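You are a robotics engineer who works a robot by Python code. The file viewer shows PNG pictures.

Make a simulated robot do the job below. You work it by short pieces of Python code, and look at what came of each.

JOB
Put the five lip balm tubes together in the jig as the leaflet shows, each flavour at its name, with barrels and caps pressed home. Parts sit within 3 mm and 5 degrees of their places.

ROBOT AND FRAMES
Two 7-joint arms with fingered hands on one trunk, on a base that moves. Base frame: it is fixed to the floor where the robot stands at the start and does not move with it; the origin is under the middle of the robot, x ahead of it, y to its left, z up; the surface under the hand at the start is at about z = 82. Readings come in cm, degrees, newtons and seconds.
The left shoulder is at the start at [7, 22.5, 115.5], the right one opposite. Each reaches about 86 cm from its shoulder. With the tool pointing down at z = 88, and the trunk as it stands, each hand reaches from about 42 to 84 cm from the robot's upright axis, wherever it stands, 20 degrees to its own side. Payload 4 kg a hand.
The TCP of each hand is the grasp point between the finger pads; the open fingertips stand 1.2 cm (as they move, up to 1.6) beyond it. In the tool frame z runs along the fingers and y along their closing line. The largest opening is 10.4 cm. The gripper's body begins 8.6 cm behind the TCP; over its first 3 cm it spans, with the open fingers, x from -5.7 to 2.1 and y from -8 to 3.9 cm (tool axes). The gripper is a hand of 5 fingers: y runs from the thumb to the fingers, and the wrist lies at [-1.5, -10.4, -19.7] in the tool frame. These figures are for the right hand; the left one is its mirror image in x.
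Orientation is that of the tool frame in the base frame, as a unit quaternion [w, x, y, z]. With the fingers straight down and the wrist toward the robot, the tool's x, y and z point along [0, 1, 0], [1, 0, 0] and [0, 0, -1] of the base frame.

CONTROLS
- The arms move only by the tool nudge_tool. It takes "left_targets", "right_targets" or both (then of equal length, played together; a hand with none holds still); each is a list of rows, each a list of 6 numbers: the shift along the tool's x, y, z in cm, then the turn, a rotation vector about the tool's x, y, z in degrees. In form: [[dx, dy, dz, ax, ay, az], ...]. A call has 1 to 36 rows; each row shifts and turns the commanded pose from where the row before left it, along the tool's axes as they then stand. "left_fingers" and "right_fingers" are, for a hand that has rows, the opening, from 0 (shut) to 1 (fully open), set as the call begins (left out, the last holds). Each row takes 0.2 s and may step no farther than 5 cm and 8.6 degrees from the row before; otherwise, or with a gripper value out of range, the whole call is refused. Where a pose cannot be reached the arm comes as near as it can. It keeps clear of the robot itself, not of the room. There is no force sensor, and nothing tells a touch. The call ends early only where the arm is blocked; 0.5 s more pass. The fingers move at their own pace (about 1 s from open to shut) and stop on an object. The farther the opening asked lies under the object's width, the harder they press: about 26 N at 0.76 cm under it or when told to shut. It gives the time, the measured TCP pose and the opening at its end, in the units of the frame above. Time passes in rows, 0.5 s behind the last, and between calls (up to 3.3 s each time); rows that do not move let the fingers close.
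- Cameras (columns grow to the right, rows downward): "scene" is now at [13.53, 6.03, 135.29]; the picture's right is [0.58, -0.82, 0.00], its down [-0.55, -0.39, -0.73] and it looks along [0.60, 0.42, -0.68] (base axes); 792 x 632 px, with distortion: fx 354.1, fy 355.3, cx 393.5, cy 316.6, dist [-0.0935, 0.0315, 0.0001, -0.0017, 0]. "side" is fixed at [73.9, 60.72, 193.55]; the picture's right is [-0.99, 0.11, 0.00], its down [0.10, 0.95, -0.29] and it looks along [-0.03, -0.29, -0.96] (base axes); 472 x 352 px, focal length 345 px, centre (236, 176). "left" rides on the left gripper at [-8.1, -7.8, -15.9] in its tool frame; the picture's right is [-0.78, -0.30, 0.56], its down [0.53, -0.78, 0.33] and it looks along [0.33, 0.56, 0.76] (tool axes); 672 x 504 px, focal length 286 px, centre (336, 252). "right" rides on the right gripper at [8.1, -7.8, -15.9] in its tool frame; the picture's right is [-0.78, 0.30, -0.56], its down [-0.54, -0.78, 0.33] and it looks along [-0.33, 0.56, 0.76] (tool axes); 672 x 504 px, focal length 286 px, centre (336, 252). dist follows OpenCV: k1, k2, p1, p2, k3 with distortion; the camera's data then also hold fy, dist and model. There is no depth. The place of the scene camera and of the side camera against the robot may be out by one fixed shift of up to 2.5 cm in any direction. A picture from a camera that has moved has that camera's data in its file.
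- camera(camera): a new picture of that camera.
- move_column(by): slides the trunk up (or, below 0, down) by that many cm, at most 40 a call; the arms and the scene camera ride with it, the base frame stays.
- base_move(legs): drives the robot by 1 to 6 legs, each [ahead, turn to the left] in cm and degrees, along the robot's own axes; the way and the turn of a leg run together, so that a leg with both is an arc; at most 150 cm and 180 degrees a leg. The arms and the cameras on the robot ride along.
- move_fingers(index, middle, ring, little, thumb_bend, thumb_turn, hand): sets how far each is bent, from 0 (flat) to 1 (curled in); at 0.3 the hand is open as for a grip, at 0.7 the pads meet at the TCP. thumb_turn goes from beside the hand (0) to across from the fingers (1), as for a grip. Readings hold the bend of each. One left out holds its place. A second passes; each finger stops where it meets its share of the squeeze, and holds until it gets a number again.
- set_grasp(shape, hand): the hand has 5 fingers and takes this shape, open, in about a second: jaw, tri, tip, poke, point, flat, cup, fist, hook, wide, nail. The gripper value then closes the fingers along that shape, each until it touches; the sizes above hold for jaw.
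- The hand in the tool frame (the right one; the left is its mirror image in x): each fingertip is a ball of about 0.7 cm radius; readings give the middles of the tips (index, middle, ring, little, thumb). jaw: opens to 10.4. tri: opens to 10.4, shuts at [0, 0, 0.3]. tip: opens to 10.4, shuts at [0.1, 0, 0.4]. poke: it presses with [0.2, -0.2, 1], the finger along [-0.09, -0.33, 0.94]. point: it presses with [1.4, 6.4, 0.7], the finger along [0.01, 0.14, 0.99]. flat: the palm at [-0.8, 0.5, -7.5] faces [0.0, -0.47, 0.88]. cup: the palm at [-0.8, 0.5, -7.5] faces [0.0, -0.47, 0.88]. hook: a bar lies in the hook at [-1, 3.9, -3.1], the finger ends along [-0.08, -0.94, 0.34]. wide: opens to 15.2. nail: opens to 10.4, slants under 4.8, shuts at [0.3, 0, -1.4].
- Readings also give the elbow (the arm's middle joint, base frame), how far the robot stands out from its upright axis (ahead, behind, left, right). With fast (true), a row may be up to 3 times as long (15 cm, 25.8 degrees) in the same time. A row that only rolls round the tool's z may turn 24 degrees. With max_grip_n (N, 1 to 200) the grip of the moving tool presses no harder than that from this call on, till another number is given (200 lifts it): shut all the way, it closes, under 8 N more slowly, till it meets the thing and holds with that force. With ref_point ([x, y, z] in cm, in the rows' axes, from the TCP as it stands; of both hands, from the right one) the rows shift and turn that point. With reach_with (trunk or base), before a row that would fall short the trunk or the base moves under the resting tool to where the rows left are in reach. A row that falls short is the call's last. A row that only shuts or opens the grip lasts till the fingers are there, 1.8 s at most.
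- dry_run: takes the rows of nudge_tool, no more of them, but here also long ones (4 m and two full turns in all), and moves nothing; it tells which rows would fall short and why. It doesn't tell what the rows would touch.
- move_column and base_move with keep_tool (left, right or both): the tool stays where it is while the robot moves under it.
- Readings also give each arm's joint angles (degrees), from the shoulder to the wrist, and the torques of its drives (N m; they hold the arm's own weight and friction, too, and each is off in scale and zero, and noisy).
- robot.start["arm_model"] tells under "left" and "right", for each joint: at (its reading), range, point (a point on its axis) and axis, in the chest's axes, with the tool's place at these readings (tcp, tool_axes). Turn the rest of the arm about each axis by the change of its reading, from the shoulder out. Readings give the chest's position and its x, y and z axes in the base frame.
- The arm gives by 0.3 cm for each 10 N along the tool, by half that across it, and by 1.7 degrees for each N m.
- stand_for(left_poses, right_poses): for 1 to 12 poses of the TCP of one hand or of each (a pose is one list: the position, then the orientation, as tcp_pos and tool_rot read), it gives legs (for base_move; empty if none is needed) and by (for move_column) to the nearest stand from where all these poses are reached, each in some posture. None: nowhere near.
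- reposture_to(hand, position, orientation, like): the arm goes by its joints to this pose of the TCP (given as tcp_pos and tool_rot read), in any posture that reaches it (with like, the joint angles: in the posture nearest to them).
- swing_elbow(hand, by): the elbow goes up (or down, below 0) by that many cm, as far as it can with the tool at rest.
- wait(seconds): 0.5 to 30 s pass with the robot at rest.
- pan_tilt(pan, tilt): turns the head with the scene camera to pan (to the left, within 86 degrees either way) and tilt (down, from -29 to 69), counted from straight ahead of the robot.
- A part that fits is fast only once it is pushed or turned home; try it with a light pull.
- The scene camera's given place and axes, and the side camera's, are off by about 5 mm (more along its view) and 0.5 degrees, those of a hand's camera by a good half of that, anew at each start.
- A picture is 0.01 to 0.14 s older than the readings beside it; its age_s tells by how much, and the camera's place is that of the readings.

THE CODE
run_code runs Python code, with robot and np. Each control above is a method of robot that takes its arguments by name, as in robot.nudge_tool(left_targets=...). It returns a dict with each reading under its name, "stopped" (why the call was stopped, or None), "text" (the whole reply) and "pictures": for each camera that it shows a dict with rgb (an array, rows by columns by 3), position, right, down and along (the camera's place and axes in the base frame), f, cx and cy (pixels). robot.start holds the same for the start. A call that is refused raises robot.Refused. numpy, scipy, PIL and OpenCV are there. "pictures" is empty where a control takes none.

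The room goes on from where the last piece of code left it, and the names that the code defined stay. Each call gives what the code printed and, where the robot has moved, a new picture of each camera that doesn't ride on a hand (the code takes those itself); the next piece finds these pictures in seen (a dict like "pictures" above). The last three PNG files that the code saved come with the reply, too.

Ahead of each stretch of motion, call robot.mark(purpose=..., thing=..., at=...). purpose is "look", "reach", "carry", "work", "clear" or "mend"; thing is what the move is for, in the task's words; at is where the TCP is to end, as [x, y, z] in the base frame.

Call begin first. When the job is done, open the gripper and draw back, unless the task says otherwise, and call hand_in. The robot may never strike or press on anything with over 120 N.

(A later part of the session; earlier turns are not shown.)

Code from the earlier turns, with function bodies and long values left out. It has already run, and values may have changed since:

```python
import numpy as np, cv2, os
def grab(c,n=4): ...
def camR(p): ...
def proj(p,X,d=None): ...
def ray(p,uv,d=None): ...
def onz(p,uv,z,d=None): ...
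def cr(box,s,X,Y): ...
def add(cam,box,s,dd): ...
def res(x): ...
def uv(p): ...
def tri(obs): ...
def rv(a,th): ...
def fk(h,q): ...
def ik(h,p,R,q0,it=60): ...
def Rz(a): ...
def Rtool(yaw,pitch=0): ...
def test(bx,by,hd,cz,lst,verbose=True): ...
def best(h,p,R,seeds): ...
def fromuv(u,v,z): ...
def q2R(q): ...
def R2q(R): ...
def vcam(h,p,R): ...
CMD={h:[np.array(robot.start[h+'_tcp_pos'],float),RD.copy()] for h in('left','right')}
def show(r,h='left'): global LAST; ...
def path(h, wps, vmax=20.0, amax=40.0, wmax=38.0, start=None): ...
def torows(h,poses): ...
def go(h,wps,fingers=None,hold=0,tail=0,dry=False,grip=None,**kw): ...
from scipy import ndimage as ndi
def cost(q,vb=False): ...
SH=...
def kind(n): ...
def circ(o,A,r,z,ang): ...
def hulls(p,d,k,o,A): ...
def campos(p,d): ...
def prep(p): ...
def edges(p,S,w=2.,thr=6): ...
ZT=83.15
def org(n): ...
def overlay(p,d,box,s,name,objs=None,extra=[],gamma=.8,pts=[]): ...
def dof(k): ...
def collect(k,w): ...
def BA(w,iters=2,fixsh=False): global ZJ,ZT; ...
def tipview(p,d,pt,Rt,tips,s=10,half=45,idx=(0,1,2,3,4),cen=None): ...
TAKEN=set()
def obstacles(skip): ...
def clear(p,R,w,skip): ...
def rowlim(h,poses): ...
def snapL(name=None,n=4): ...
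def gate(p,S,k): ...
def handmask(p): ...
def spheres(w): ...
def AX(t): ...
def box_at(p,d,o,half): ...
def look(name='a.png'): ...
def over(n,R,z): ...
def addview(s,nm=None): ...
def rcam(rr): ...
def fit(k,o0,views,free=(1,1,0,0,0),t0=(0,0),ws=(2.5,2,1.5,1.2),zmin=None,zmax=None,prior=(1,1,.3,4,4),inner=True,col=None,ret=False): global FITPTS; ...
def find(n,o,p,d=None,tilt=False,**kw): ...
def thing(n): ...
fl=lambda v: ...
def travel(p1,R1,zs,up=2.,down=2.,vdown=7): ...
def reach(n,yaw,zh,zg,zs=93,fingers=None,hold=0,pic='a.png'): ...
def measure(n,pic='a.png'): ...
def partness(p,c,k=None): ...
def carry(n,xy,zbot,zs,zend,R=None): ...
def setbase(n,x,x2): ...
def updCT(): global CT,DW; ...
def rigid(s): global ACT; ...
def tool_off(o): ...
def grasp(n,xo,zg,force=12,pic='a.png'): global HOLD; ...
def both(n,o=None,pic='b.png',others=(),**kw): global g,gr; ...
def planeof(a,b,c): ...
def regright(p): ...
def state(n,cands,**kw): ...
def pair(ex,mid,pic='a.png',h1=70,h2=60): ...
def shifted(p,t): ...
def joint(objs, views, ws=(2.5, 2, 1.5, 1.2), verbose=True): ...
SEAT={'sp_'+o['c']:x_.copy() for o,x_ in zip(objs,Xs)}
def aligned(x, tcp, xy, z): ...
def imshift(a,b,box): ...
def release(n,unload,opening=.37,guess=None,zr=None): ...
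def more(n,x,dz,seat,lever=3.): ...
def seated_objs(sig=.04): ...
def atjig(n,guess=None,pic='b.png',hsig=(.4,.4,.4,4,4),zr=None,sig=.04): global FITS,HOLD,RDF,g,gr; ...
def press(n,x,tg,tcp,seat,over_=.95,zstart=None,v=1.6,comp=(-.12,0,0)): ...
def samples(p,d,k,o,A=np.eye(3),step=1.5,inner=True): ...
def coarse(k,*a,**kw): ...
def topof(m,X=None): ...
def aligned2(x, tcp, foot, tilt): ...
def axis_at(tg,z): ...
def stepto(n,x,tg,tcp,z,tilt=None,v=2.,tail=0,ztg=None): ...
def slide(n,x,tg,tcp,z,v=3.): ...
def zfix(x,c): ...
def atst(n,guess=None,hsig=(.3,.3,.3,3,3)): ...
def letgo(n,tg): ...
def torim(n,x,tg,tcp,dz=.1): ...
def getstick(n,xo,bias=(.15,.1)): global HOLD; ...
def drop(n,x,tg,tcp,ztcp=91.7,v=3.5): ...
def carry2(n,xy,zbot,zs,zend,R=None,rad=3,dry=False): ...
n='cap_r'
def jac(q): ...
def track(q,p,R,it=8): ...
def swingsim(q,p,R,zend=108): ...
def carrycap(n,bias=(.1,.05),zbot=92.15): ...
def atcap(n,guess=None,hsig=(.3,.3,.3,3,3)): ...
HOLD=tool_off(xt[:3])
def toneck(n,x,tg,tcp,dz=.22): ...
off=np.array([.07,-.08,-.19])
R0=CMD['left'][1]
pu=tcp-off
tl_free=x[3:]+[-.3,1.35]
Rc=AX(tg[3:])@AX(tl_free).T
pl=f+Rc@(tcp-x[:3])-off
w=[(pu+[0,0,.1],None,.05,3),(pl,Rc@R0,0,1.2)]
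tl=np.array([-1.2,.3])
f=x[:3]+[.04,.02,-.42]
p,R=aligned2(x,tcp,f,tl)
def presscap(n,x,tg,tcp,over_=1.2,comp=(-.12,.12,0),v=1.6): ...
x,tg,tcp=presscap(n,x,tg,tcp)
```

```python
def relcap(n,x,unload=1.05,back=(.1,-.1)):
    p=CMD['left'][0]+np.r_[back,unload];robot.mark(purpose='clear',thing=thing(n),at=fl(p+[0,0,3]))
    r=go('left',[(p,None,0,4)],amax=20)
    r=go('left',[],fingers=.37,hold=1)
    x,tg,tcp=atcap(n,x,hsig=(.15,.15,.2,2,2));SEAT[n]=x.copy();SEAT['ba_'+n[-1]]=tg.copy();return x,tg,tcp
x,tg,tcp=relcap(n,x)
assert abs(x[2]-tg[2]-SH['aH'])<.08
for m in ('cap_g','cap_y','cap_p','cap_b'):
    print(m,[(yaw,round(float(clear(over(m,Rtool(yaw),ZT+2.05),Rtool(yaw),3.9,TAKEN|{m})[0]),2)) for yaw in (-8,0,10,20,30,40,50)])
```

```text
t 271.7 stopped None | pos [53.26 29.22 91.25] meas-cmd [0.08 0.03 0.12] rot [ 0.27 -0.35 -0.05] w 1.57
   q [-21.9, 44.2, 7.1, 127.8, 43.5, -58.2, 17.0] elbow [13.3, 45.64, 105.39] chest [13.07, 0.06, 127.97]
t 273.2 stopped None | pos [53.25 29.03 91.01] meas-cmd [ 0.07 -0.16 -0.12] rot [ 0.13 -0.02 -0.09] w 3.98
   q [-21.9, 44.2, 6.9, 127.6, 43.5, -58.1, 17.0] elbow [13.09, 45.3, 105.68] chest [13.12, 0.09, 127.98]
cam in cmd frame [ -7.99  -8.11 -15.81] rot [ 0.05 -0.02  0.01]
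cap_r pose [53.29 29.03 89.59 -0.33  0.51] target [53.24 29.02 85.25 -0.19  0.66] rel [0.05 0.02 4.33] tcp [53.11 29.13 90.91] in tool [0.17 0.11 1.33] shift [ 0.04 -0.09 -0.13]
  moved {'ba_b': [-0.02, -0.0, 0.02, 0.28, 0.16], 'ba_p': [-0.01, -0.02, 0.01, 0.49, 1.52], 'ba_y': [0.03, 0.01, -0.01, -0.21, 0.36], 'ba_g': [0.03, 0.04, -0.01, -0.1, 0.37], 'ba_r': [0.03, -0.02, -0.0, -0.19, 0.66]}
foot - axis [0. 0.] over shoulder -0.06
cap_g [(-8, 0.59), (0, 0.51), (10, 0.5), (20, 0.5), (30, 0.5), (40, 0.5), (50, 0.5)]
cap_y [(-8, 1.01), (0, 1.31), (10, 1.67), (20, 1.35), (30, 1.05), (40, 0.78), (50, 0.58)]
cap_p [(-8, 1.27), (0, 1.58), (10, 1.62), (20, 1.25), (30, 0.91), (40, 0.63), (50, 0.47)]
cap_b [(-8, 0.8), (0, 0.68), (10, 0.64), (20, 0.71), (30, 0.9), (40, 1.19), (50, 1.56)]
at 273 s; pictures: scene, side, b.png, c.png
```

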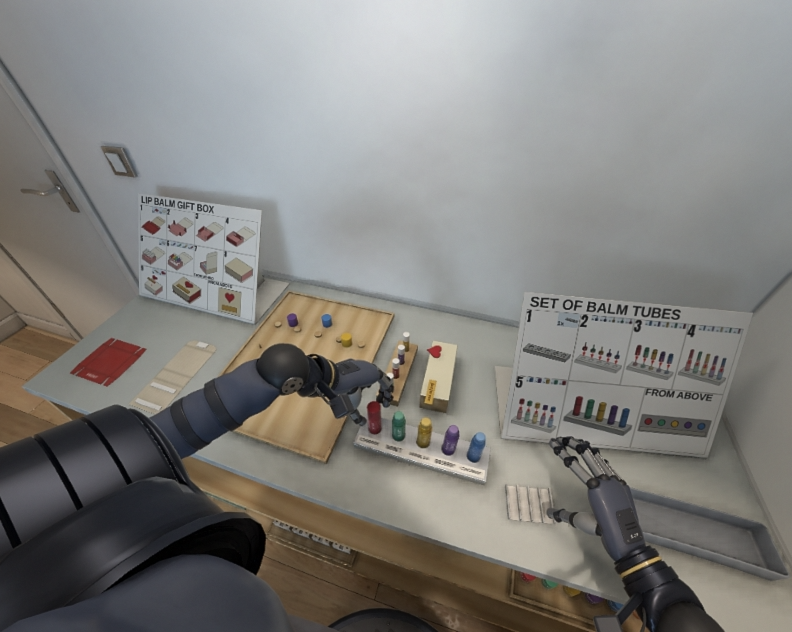

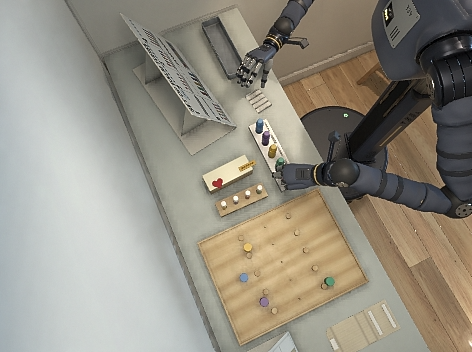

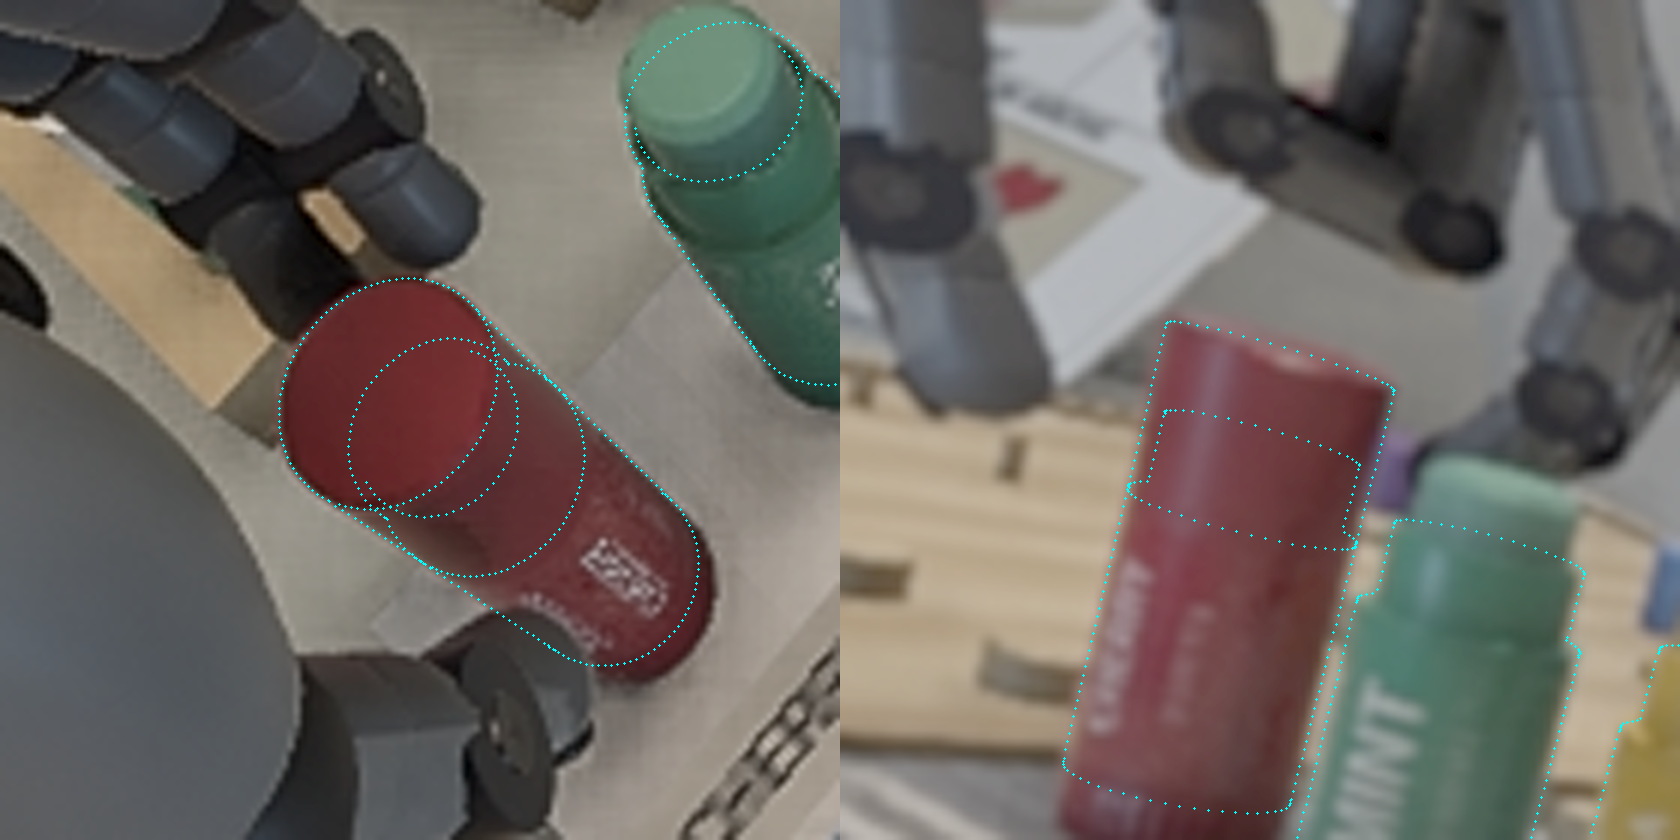

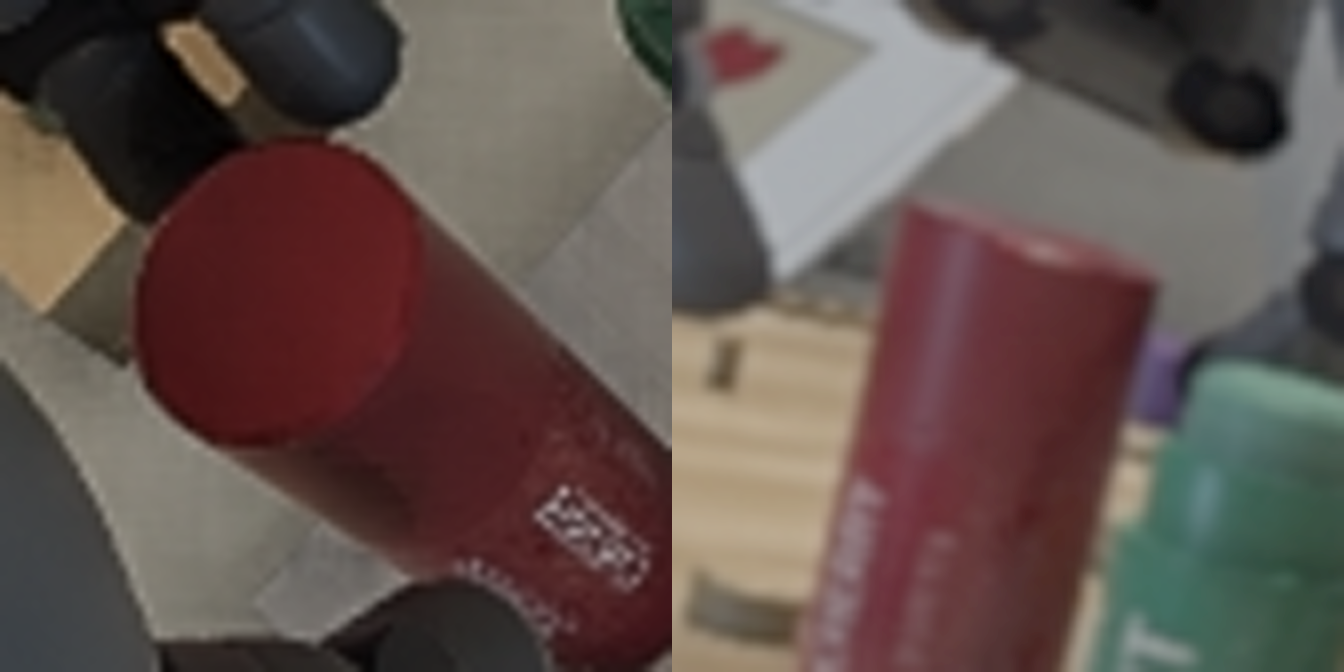

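```python
n='cap_g'
def reachcap(n,yaw):
    R=Rtool(yaw);p=over(n,R,87.8)
    p0=CMD['left'][0];w=[(p0+[0,0,1.8],None,0,8),(np.r_[p0[:2],94.6],None,1.4,15)]
    v0,v1=uv(p0)[1],uv(p)[1];f=np.clip((19-v0)/(v1-v0),.15,.8)
    w+=[(np.r_[(p0+(p-p0)*f)[:2],94.6],None,3),(p+[0,0,4],R,2.5),(p+[0,0,1.2],R,0,12),(p,R,0,7)]
    d=robot.dry_run(left_targets=torows('left',path('left',w+[(over(n,R,ZT+2.),R,0,5)])))['text'];assert 'every row' in d,d
    robot.mark(purpose='reach',thing=thing(n),at=fl(over(n,R,ZT+2.)))
    r=go('left',w);assert not r['stopped']
    return measure(n)
xo,sc_,s=reachcap(n,10)
```

```text
t 276.5 stopped None | pos [44.89 62.57 87.64] meas-cmd [ 0.15 -0.05 -0.16] rot [-0.24 -0.1  -0.18] w 3.98
   q [-40.6, 46.7, 43.1, 92.9, 70.6, -50.6, -20.5] elbow [7.03, 47.4, 110.72] chest [13.11, 0.1, 127.99]
cam in cmd frame [ -7.98  -7.94 -15.81] rot [-0.17 -0.15  0.03]
cap_g found [44.85 62.74 83.09] shift [0.14 0.1 ] [(161, 0.11)] 0.81 tool [0.12 0.1  4.61]
at 276 s; pictures: scene, side, a.png
```

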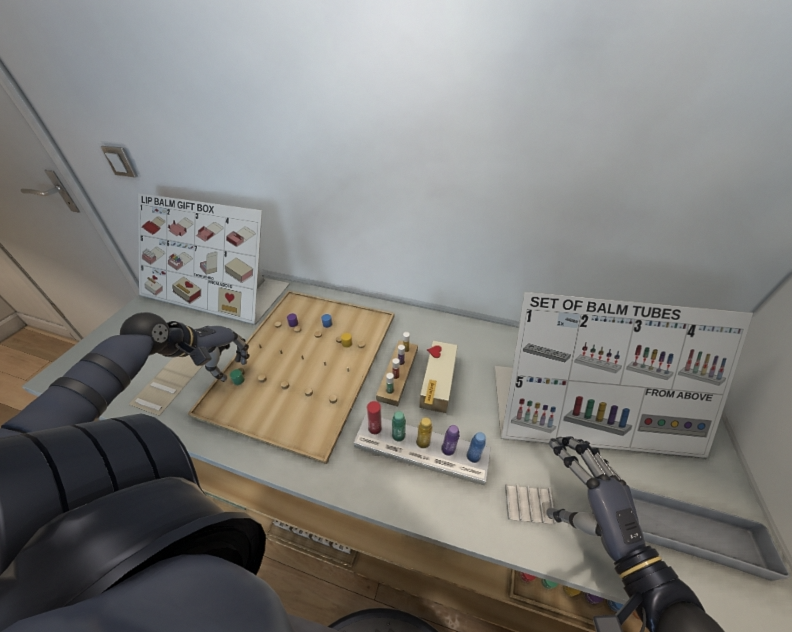

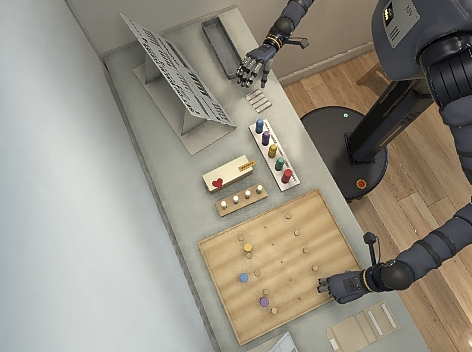

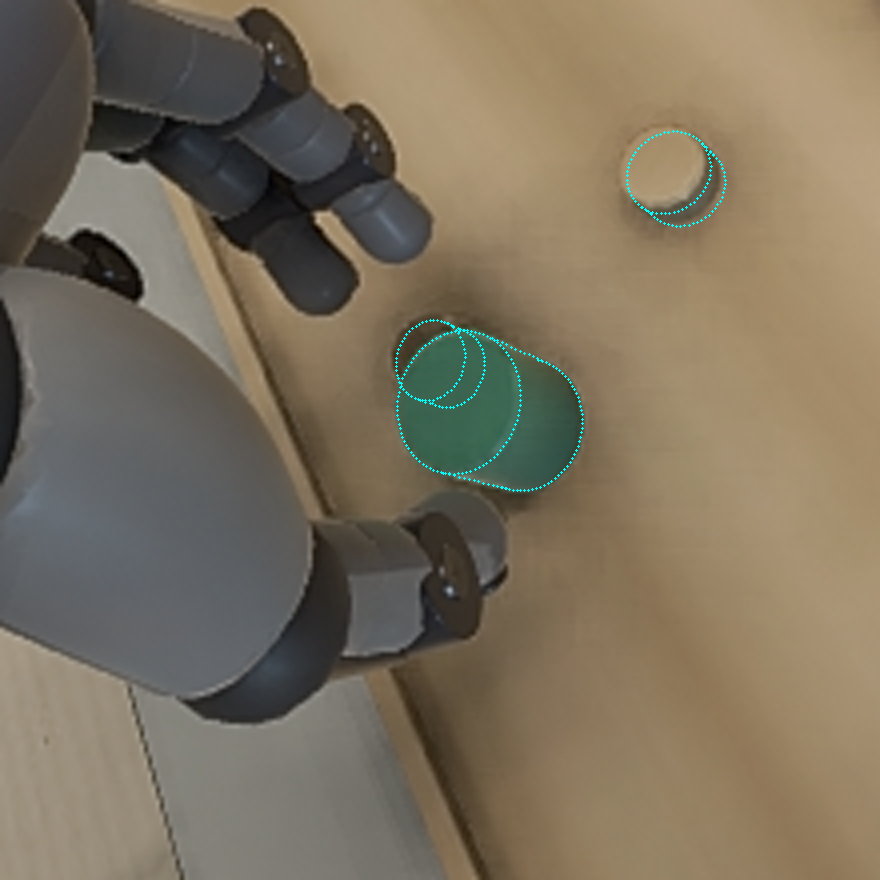

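```python
def getcap(n,xo,zg,bias=(.05,.1)):
    global HOLD
    xt,sc_,w=grasp(n,xo,zg,force=9)
    assert 1.5<w<2.6 and np.abs(xt[3:]).max()<4.5,(w,xt)
    HOLD=tool_off(xt[:3])
    carrycap(n,bias)
    return atcap(n)
x,tg,tcp=getcap(n,xo,ZT+2.15)
```

```text
t 277.8 stopped None | pos [45.1  62.65 85.24] meas-cmd [ 0.23 -0.07 -0.  ] rot [-0.24 -0.1  -0.18] w 3.98
   q [-37.9, 46.0, 39.1, 89.5, 70.3, -47.9, -22.6] elbow [7.88, 47.17, 109.56] chest [13.12, 0.1, 127.98]
t 279.1 stopped None | pos [45.09 62.64 85.27] meas-cmd [ 0.22 -0.08  0.03] rot [-0.24 -0.1  -0.18] w 1.9
   q [-37.9, 46.0, 39.1, 89.5, 70.2, -47.9, -22.6] elbow [7.88, 47.17, 109.56] chest [13.12, 0.1, 127.98]
cam in cmd frame [ -8.08  -7.8  -15.84] rot [-0.16 -0.12  0.03]
cap_g held [ 0.12 -0.18  2.07] tilt [-0.13 -0.01] [(146, 0.15)] 0.65 tips [[-0.9, 1.39, 0.48], [0.88, 1.62, 0.38], [-0.06, -2.19, 0.31]]
t 282.9 stopped None | pos [55.14 24.36 94.34] meas-cmd [0.07 0.02 0.12] rot [-0.23  0.26  0.05] w 1.68
   q [-0.6, 45.6, -14.5, 133.5, 27.7, -78.7, 31.9] elbow [21.71, 45.55, 104.67] chest [13.09, -0.02, 128.04]
cam in cmd frame [ -8.14  -7.85 -15.83] rot [-0.16  0.29  0.26]
cap_g pose [54.71 24.44 92.12 -0.59  1.67] target [54.84 24.38 85.23 -0.61  0.42] rel [-0.13  0.07  6.89] tcp [54.95 24.34 94.03] in tool [ 0.08 -0.25  1.92] shift [-0.09  0.08 -0.07]
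  moved {'ba_b': [-0.0, 0.0, 0.03, 0.01, 0.06], 'ba_p': [0.02, -0.0, 0.01, 0.68, 1.33], 'ba_y': [0.02, 0.02, -0.0, -0.09, 0.64], 'ba_g': [0.03, 0.02, -0.0, -0.61, 0.42], 'ba_r': [0.02, -0.02, -0.0, -0.22, 0.38], 'cap_r': [0.0, -0.01, -0.03, -0.85, 0.33]}
foot - axis [-0.18 -0.01] over shoulder 2.5
at 283 s; pictures: scene, side, a.png, b.png, c.png
```

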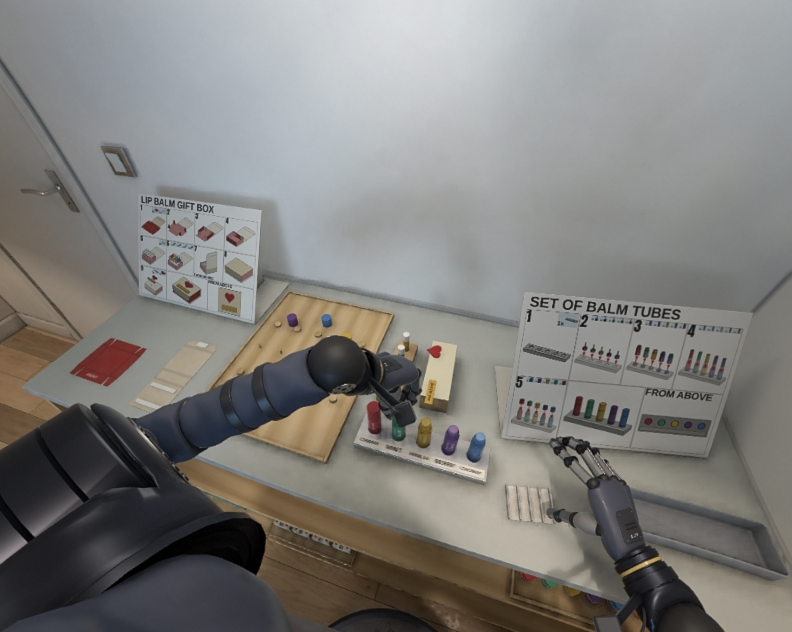

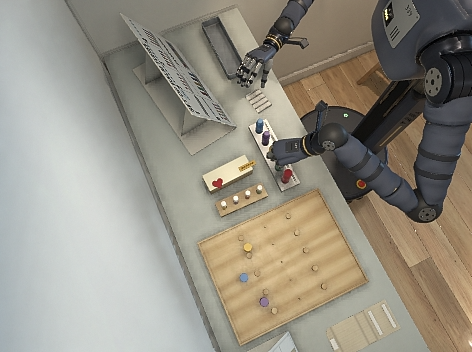

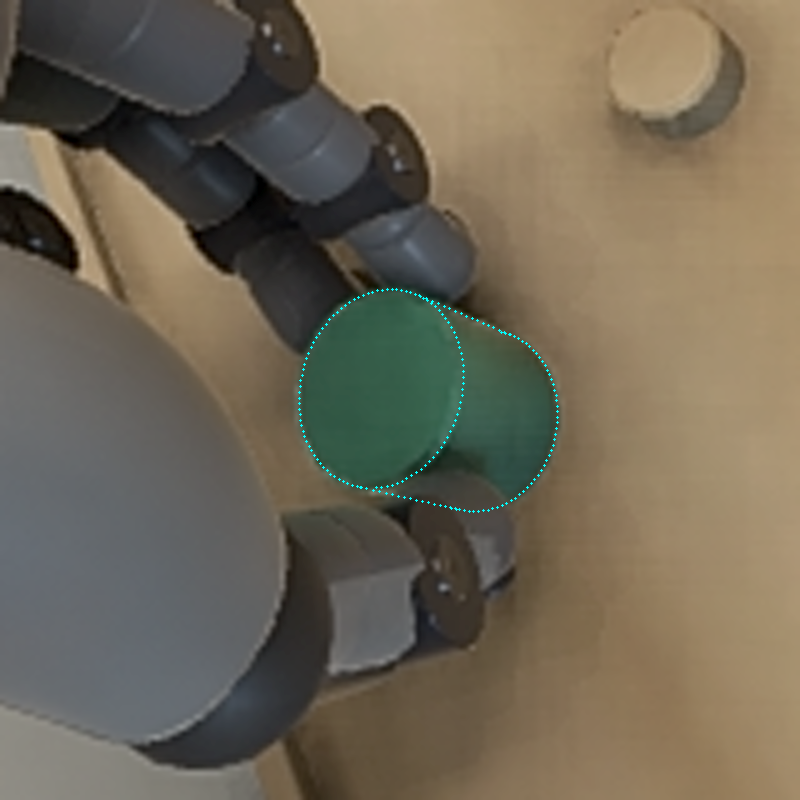

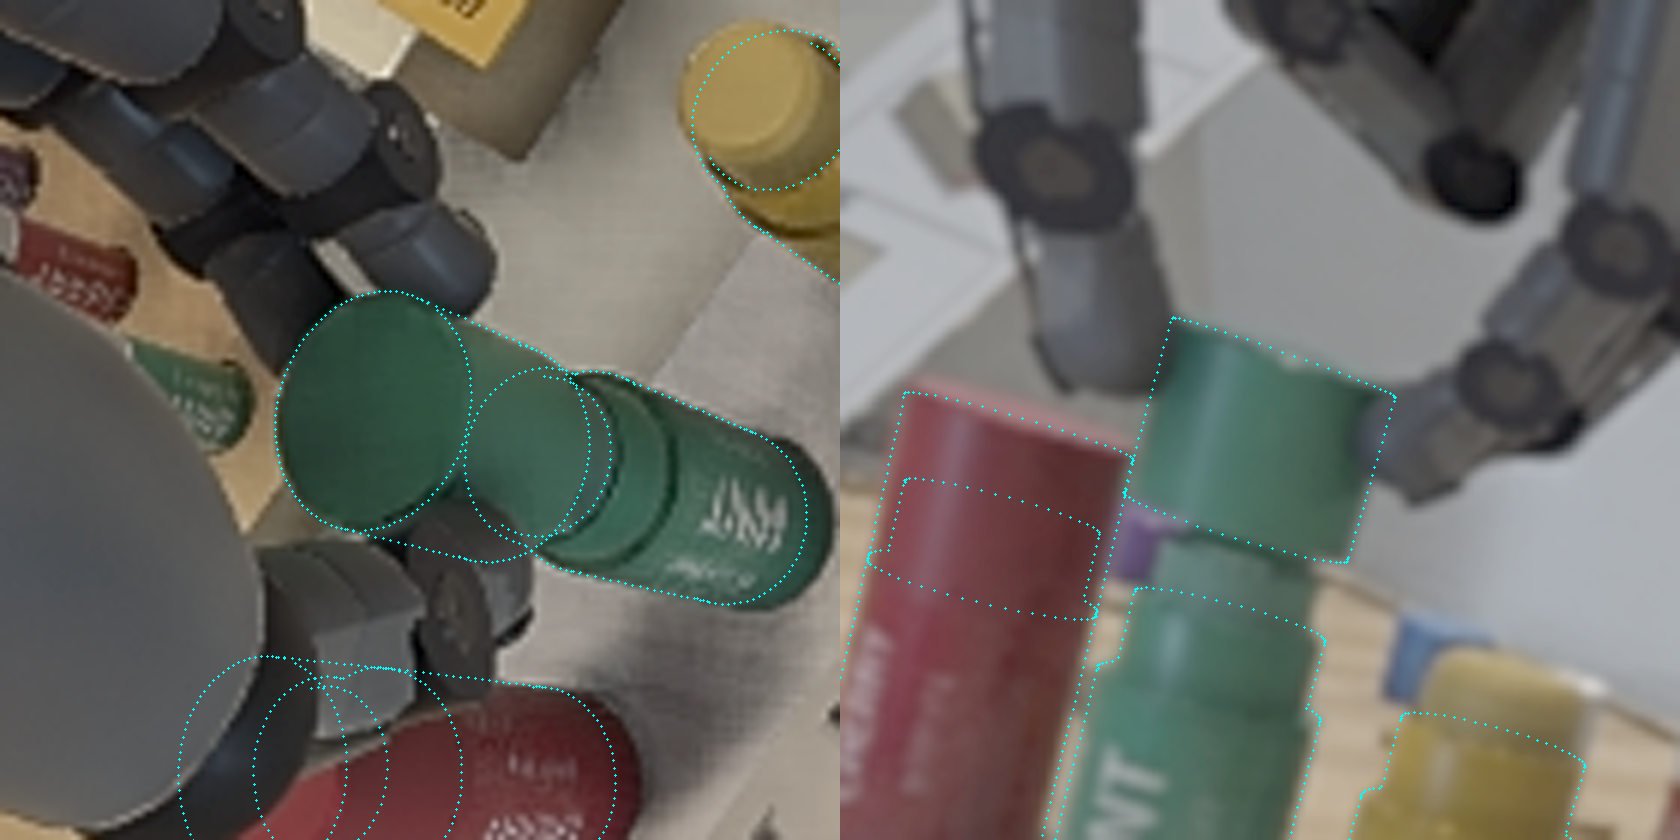

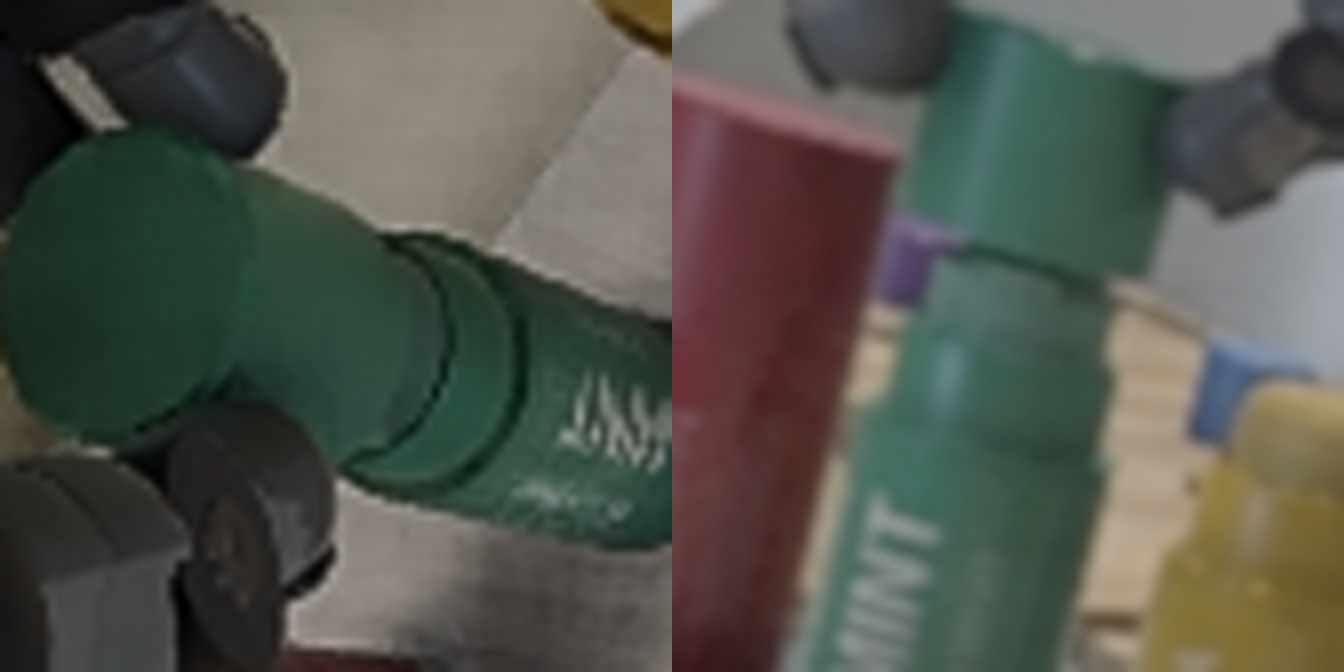

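```python
x,tg,tcp=toneck(n,x,tg,tcp,dz=.22)
```

```text
t 284.2 stopped None | pos [55.21 24.33 93.  ] meas-cmd [ 0.01 -0.   -0.14] rot [-0.14  0.04  0.13] w 1.68
   q [-2.6, 45.1, -15.0, 132.6, 24.9, -75.4, 31.7] elbow [20.93, 45.41, 104.47] chest [13.08, -0.01, 128.04]
cam in cmd frame [ -7.99  -7.99 -15.78] rot [-0.09  0.14  0.27]
cap_g pose [54.95 24.37 91.   -2.04  0.98] target [54.84 24.39 85.23 -0.67  0.58] rel [ 0.11 -0.02  5.77] tcp [55.13 24.27 92.95] in tool [ 0.07 -0.23  1.95] shift [ 0.01 -0.11 -0.07]
  moved {'ba_b': [-0.0, -0.0, 0.02, 0.08, 0.19], 'ba_p': [0.01, -0.01, 0.01, 0.73, 1.34], 'ba_y': [0.02, 0.02, -0.02, 0.0, 0.65], 'ba_g': [0.03, 0.03, 0.0, -0.67, 0.58], 'ba_r': [0.02, -0.0, -0.0, -0.14, 0.53], 'cap_r': [0.01, -0.01, -0.01, -0.51, 0.09]}
foot - axis [ 0.05 -0.09] over shoulder 1.38
at 284 s; pictures: scene, side, b.png, c.png
```

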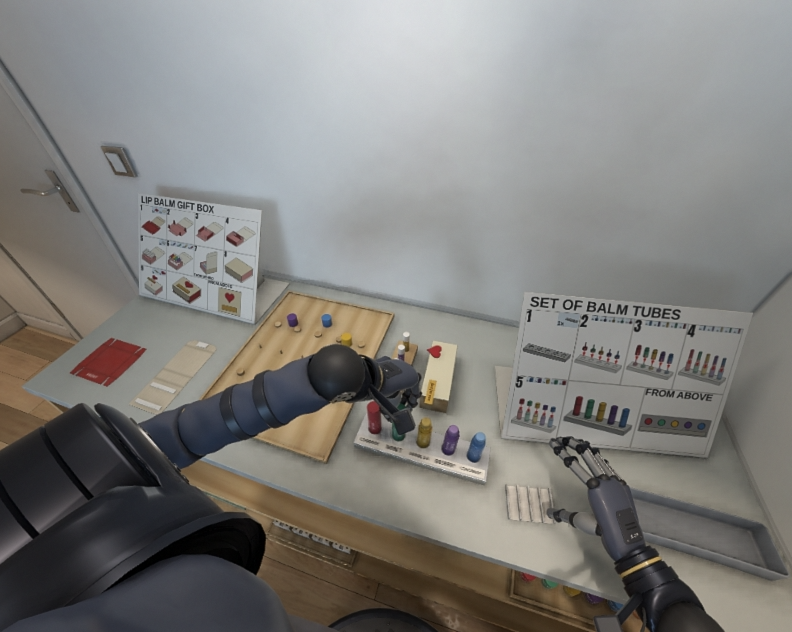

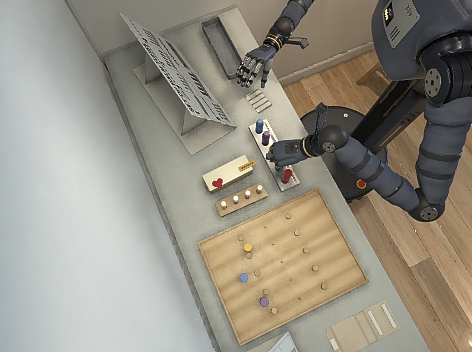

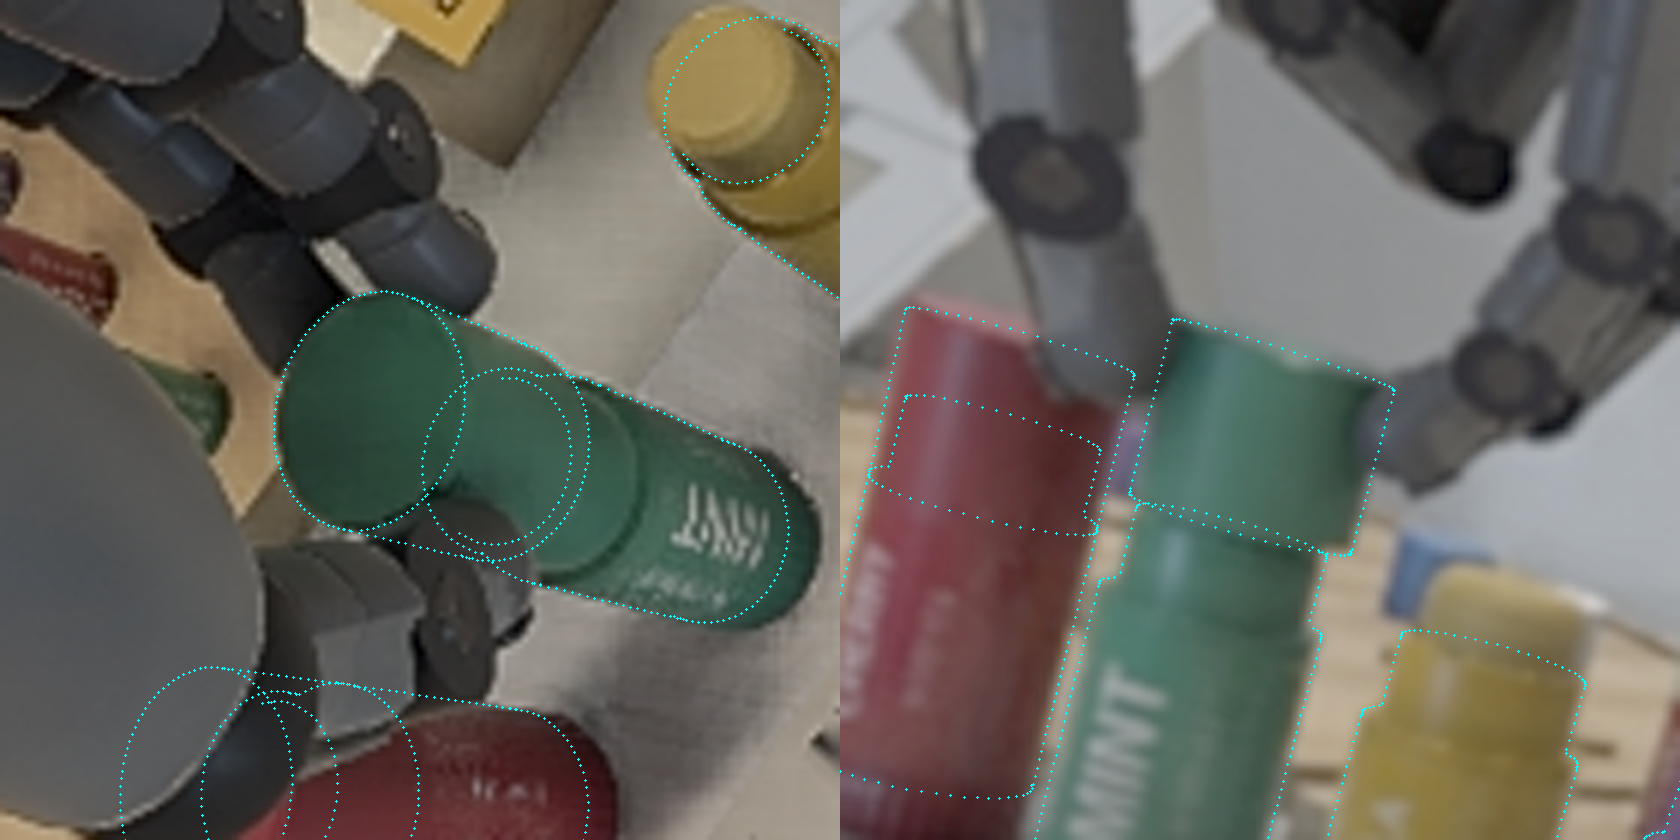

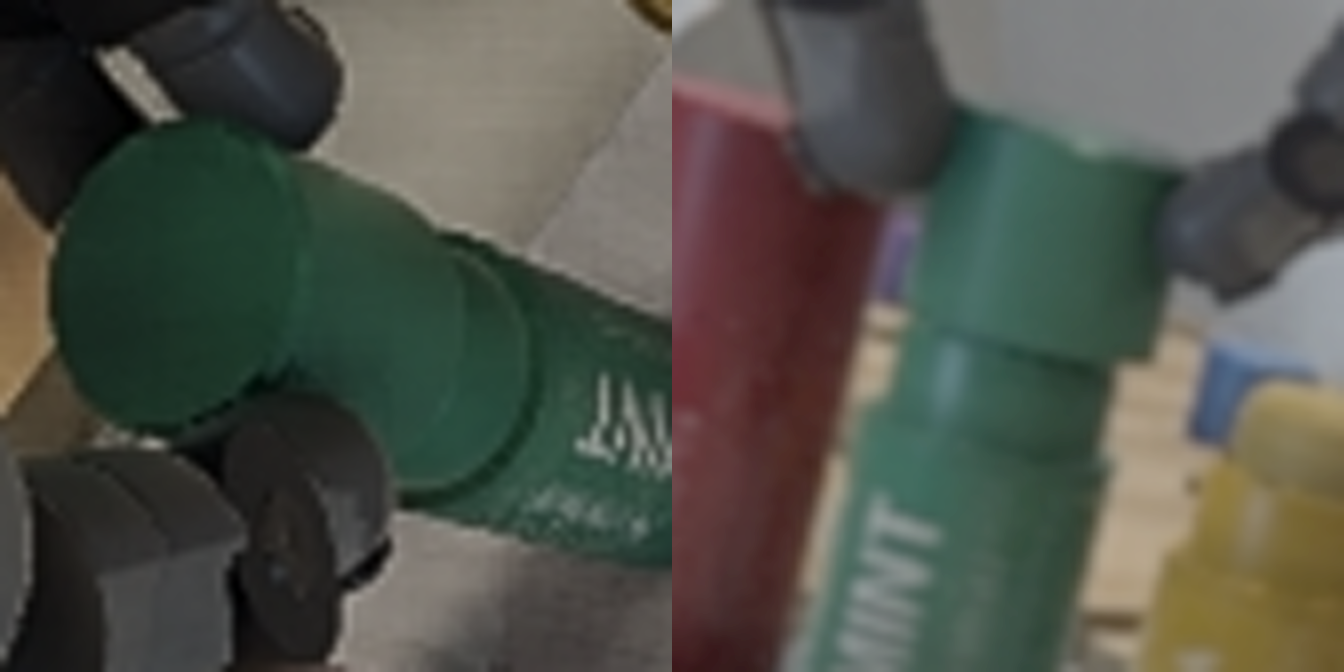

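```python
def onneck(n,x,tg,tcp,zend=.72):
    seat=tg[2]+SH['aH'];p1,_=aligned2(x,tcp,axis_at(tg,x[2]-.03),x[3:]);p2,_=aligned2(x,tcp,axis_at(tg,seat+zend),x[3:])
    r=go('left',[(p1,None,.02,.5),(p2,None,0,1.)],amax=6,vmax=2);assert not r['stopped']
    x,tg,tcp=atcap(n,np.r_[axis_at(tg,seat+zend),x[3:]],hsig=(.2,.2,.3,3,3))
    ok=x[2]-tg[2]-SH['aH']<.88 and np.abs(x[3:]-tg[3:]).max()<3.5;print('on neck',ok);return x,tg,tcp,ok
x,tg,tcp,ok=onneck(n,x,tg,tcp)
```

```text
t 285.7 stopped None | pos [55.16 24.55 92.78] meas-cmd [0.02 0.14 0.29] rot [-0.14  0.04 -0.04] w 1.68
   q [-3.3, 45.3, -14.7, 132.2, 24.9, -74.4, 31.5] elbow [20.59, 45.51, 104.42] chest [13.04, -0.05, 128.04]
cam in cmd frame [ -8.01  -7.84 -16.16] rot [-0.16 -0.13  0.15]
cap_g pose [54.99 24.5  90.81 -1.73  1.89] target [54.84 24.38 85.23 -0.75  0.92] rel [0.14 0.12 5.58] tcp [55.17 24.45 92.65] in tool [ 0.03 -0.23  1.84] shift [-0.03  0.04  0.05]
  moved {'ba_b': [-0.01, -0.01, 0.02, 0.19, 0.17], 'ba_p': [0.01, -0.02, 0.01, 0.66, 1.35], 'ba_y': [0.02, 0.02, -0.02, -0.02, 0.6], 'ba_g': [0.04, 0.03, -0.0, -0.75, 0.92], 'ba_r': [0.01, -0.04, -0.0, 0.09, 0.48], 'cap_r': [0.01, 0.02, 0.0, -0.62, 0.44]}
foot - axis [0.05 0.05] over shoulder 1.2
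on neck False
at 286 s; pictures: scene, side, b.png, c.png
```

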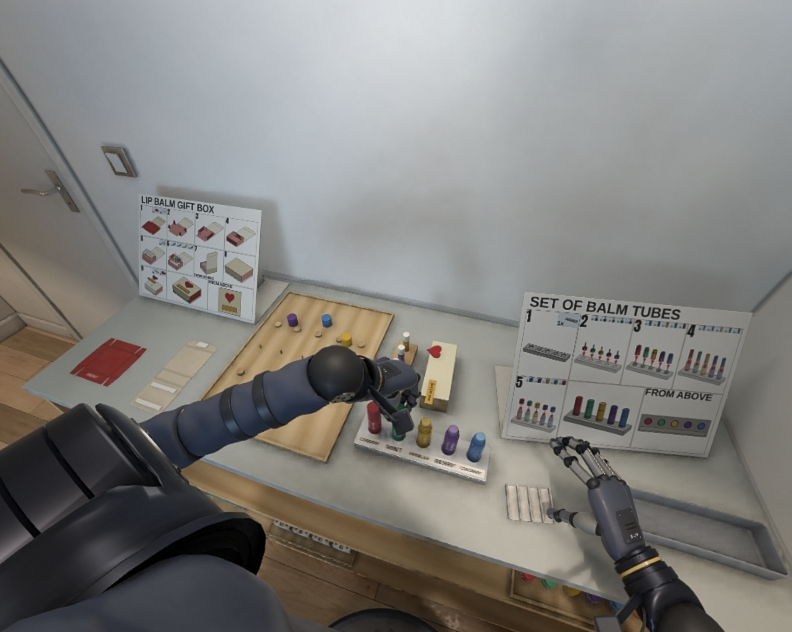

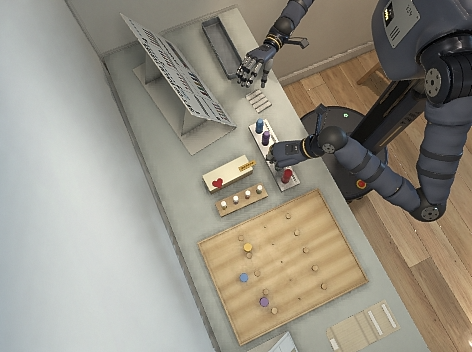

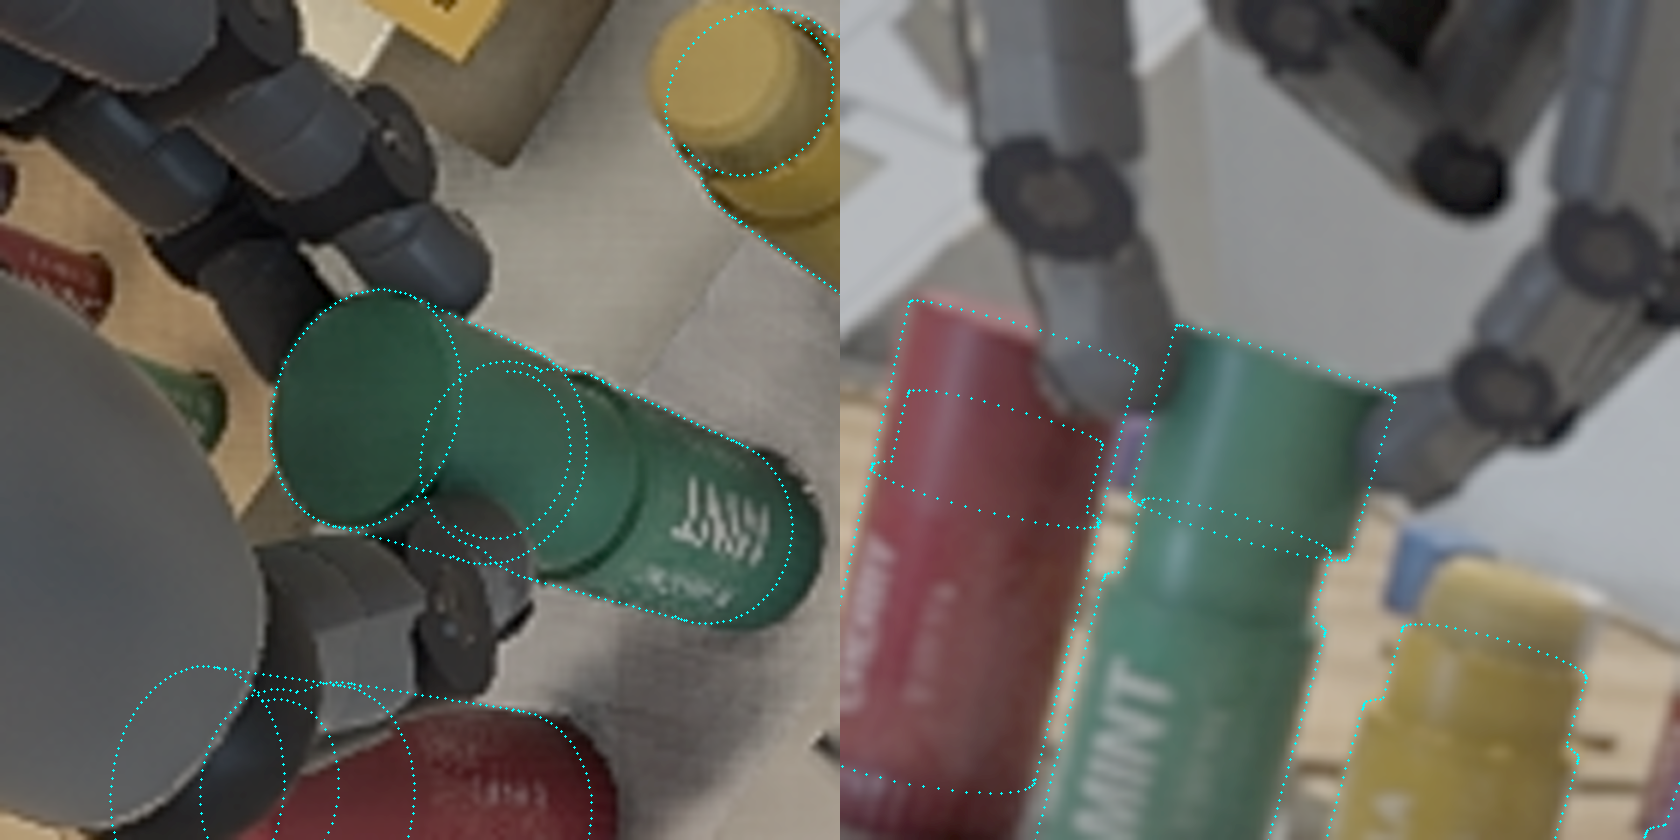

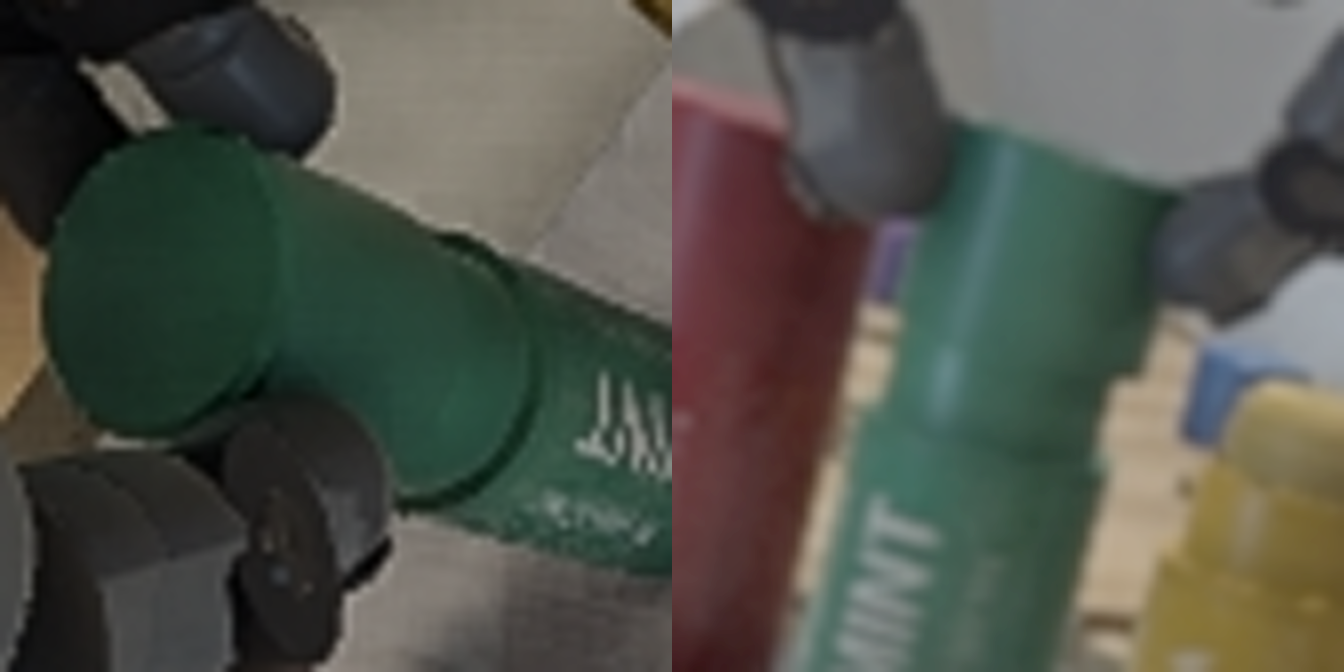

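```python
def seated_objs(sig=.04):
    L=[]
    for m,x_ in SEAT.items():
        k=kind(m);c=m[-1];top=[q for q in('ba','st','cap') if q+'_'+c in SEAT]
        o=dict(n=m,k=k,c=c,x=x_.copy(),sig=[sig,sig,sig*.7,0,0],over={'sp':0,'ba':1,'st':2,'cap':3}[k])
        if k in('sp','st'):continue
        if k=='ba':
            o['zmin']=.1;o['sig']=[sig*1.5,sig*1.5,sig*.7,1,1];o['inner']=False;o['zmax']=5.45
            if 'cap' in top:o['zmax']=4.3
        if k=='cap':o['zmin']=.1;o['sig']=[sig*1.5,sig*1.5,sig,1,1]
        L.append(o)
    return L
x,tg,tcp=atcap(n,x,hsig=(.2,.2,.2,3,3))
def widths(p,d,o,A,zs,rad,w=3.):
    # lateral offsets (cm) of the two side edges from the model's, at heights zs
    c0=campos(p,d);cl=A.T@(c0-o);az=np.arctan2(cl[1],cl[0]);dist=np.hypot(cl[0],cl[1]);out=[]
    for sg in(1,-1):
        an=az+sg*np.arccos(rad/dist);rd=A@np.array([np.cos(an),np.sin(an),0]);row=[]
        prof=[]
        for z in zs:
            t=np.arange(-.45,.451,.015);P=o+A[:,2]*z+rd*(rad+t[:,None]);q=proj(p,P,d)
            prof.append(np.stack([ndi.map_coordinates(p['rgb'][...,c].astype(float),[q[:,1],q[:,0]],order=3) for c in range(3)],-1))
        out.append((rd,np.mean(prof,0),t))
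    return out
import matplotlib
```

```text
cam in cmd frame [ -8.01  -7.84 -16.16] rot [-0.16 -0.13  0.15]
cap_g pose [54.96 24.46 90.83 -4.1   3.87] target [54.85 24.38 85.22 -0.63  0.65] rel [0.11 0.08 5.6 ] tcp [55.16 24.45 92.66] in tool [-0.01 -0.25  1.83] shift [-0.03  0.04  0.06]
  moved {'ba_b': [-0.01, -0.01, 0.02, 0.17, 0.11], 'ba_p': [0.01, -0.01, 0.01, 0.69, 1.51], 'ba_y': [0.02, 0.03, -0.01, -0.0, 0.67], 'ba_g': [0.04, 0.03, -0.01, -0.63, 0.65], 'ba_r': [0.01, -0.04, -0.0, 0.08, 0.45], 'cap_r': [0.01, 0.02, 0.01, -0.6, 0.35]}
foot - axis [0.05 0.02] over shoulder 1.21
Traceback (most recent call last):
  File "code124", line 26, in <module>
    import matplotlib
ModuleNotFoundError: No module named 'matplotlib'
at 286 s; pictures: b.png, c.png
```

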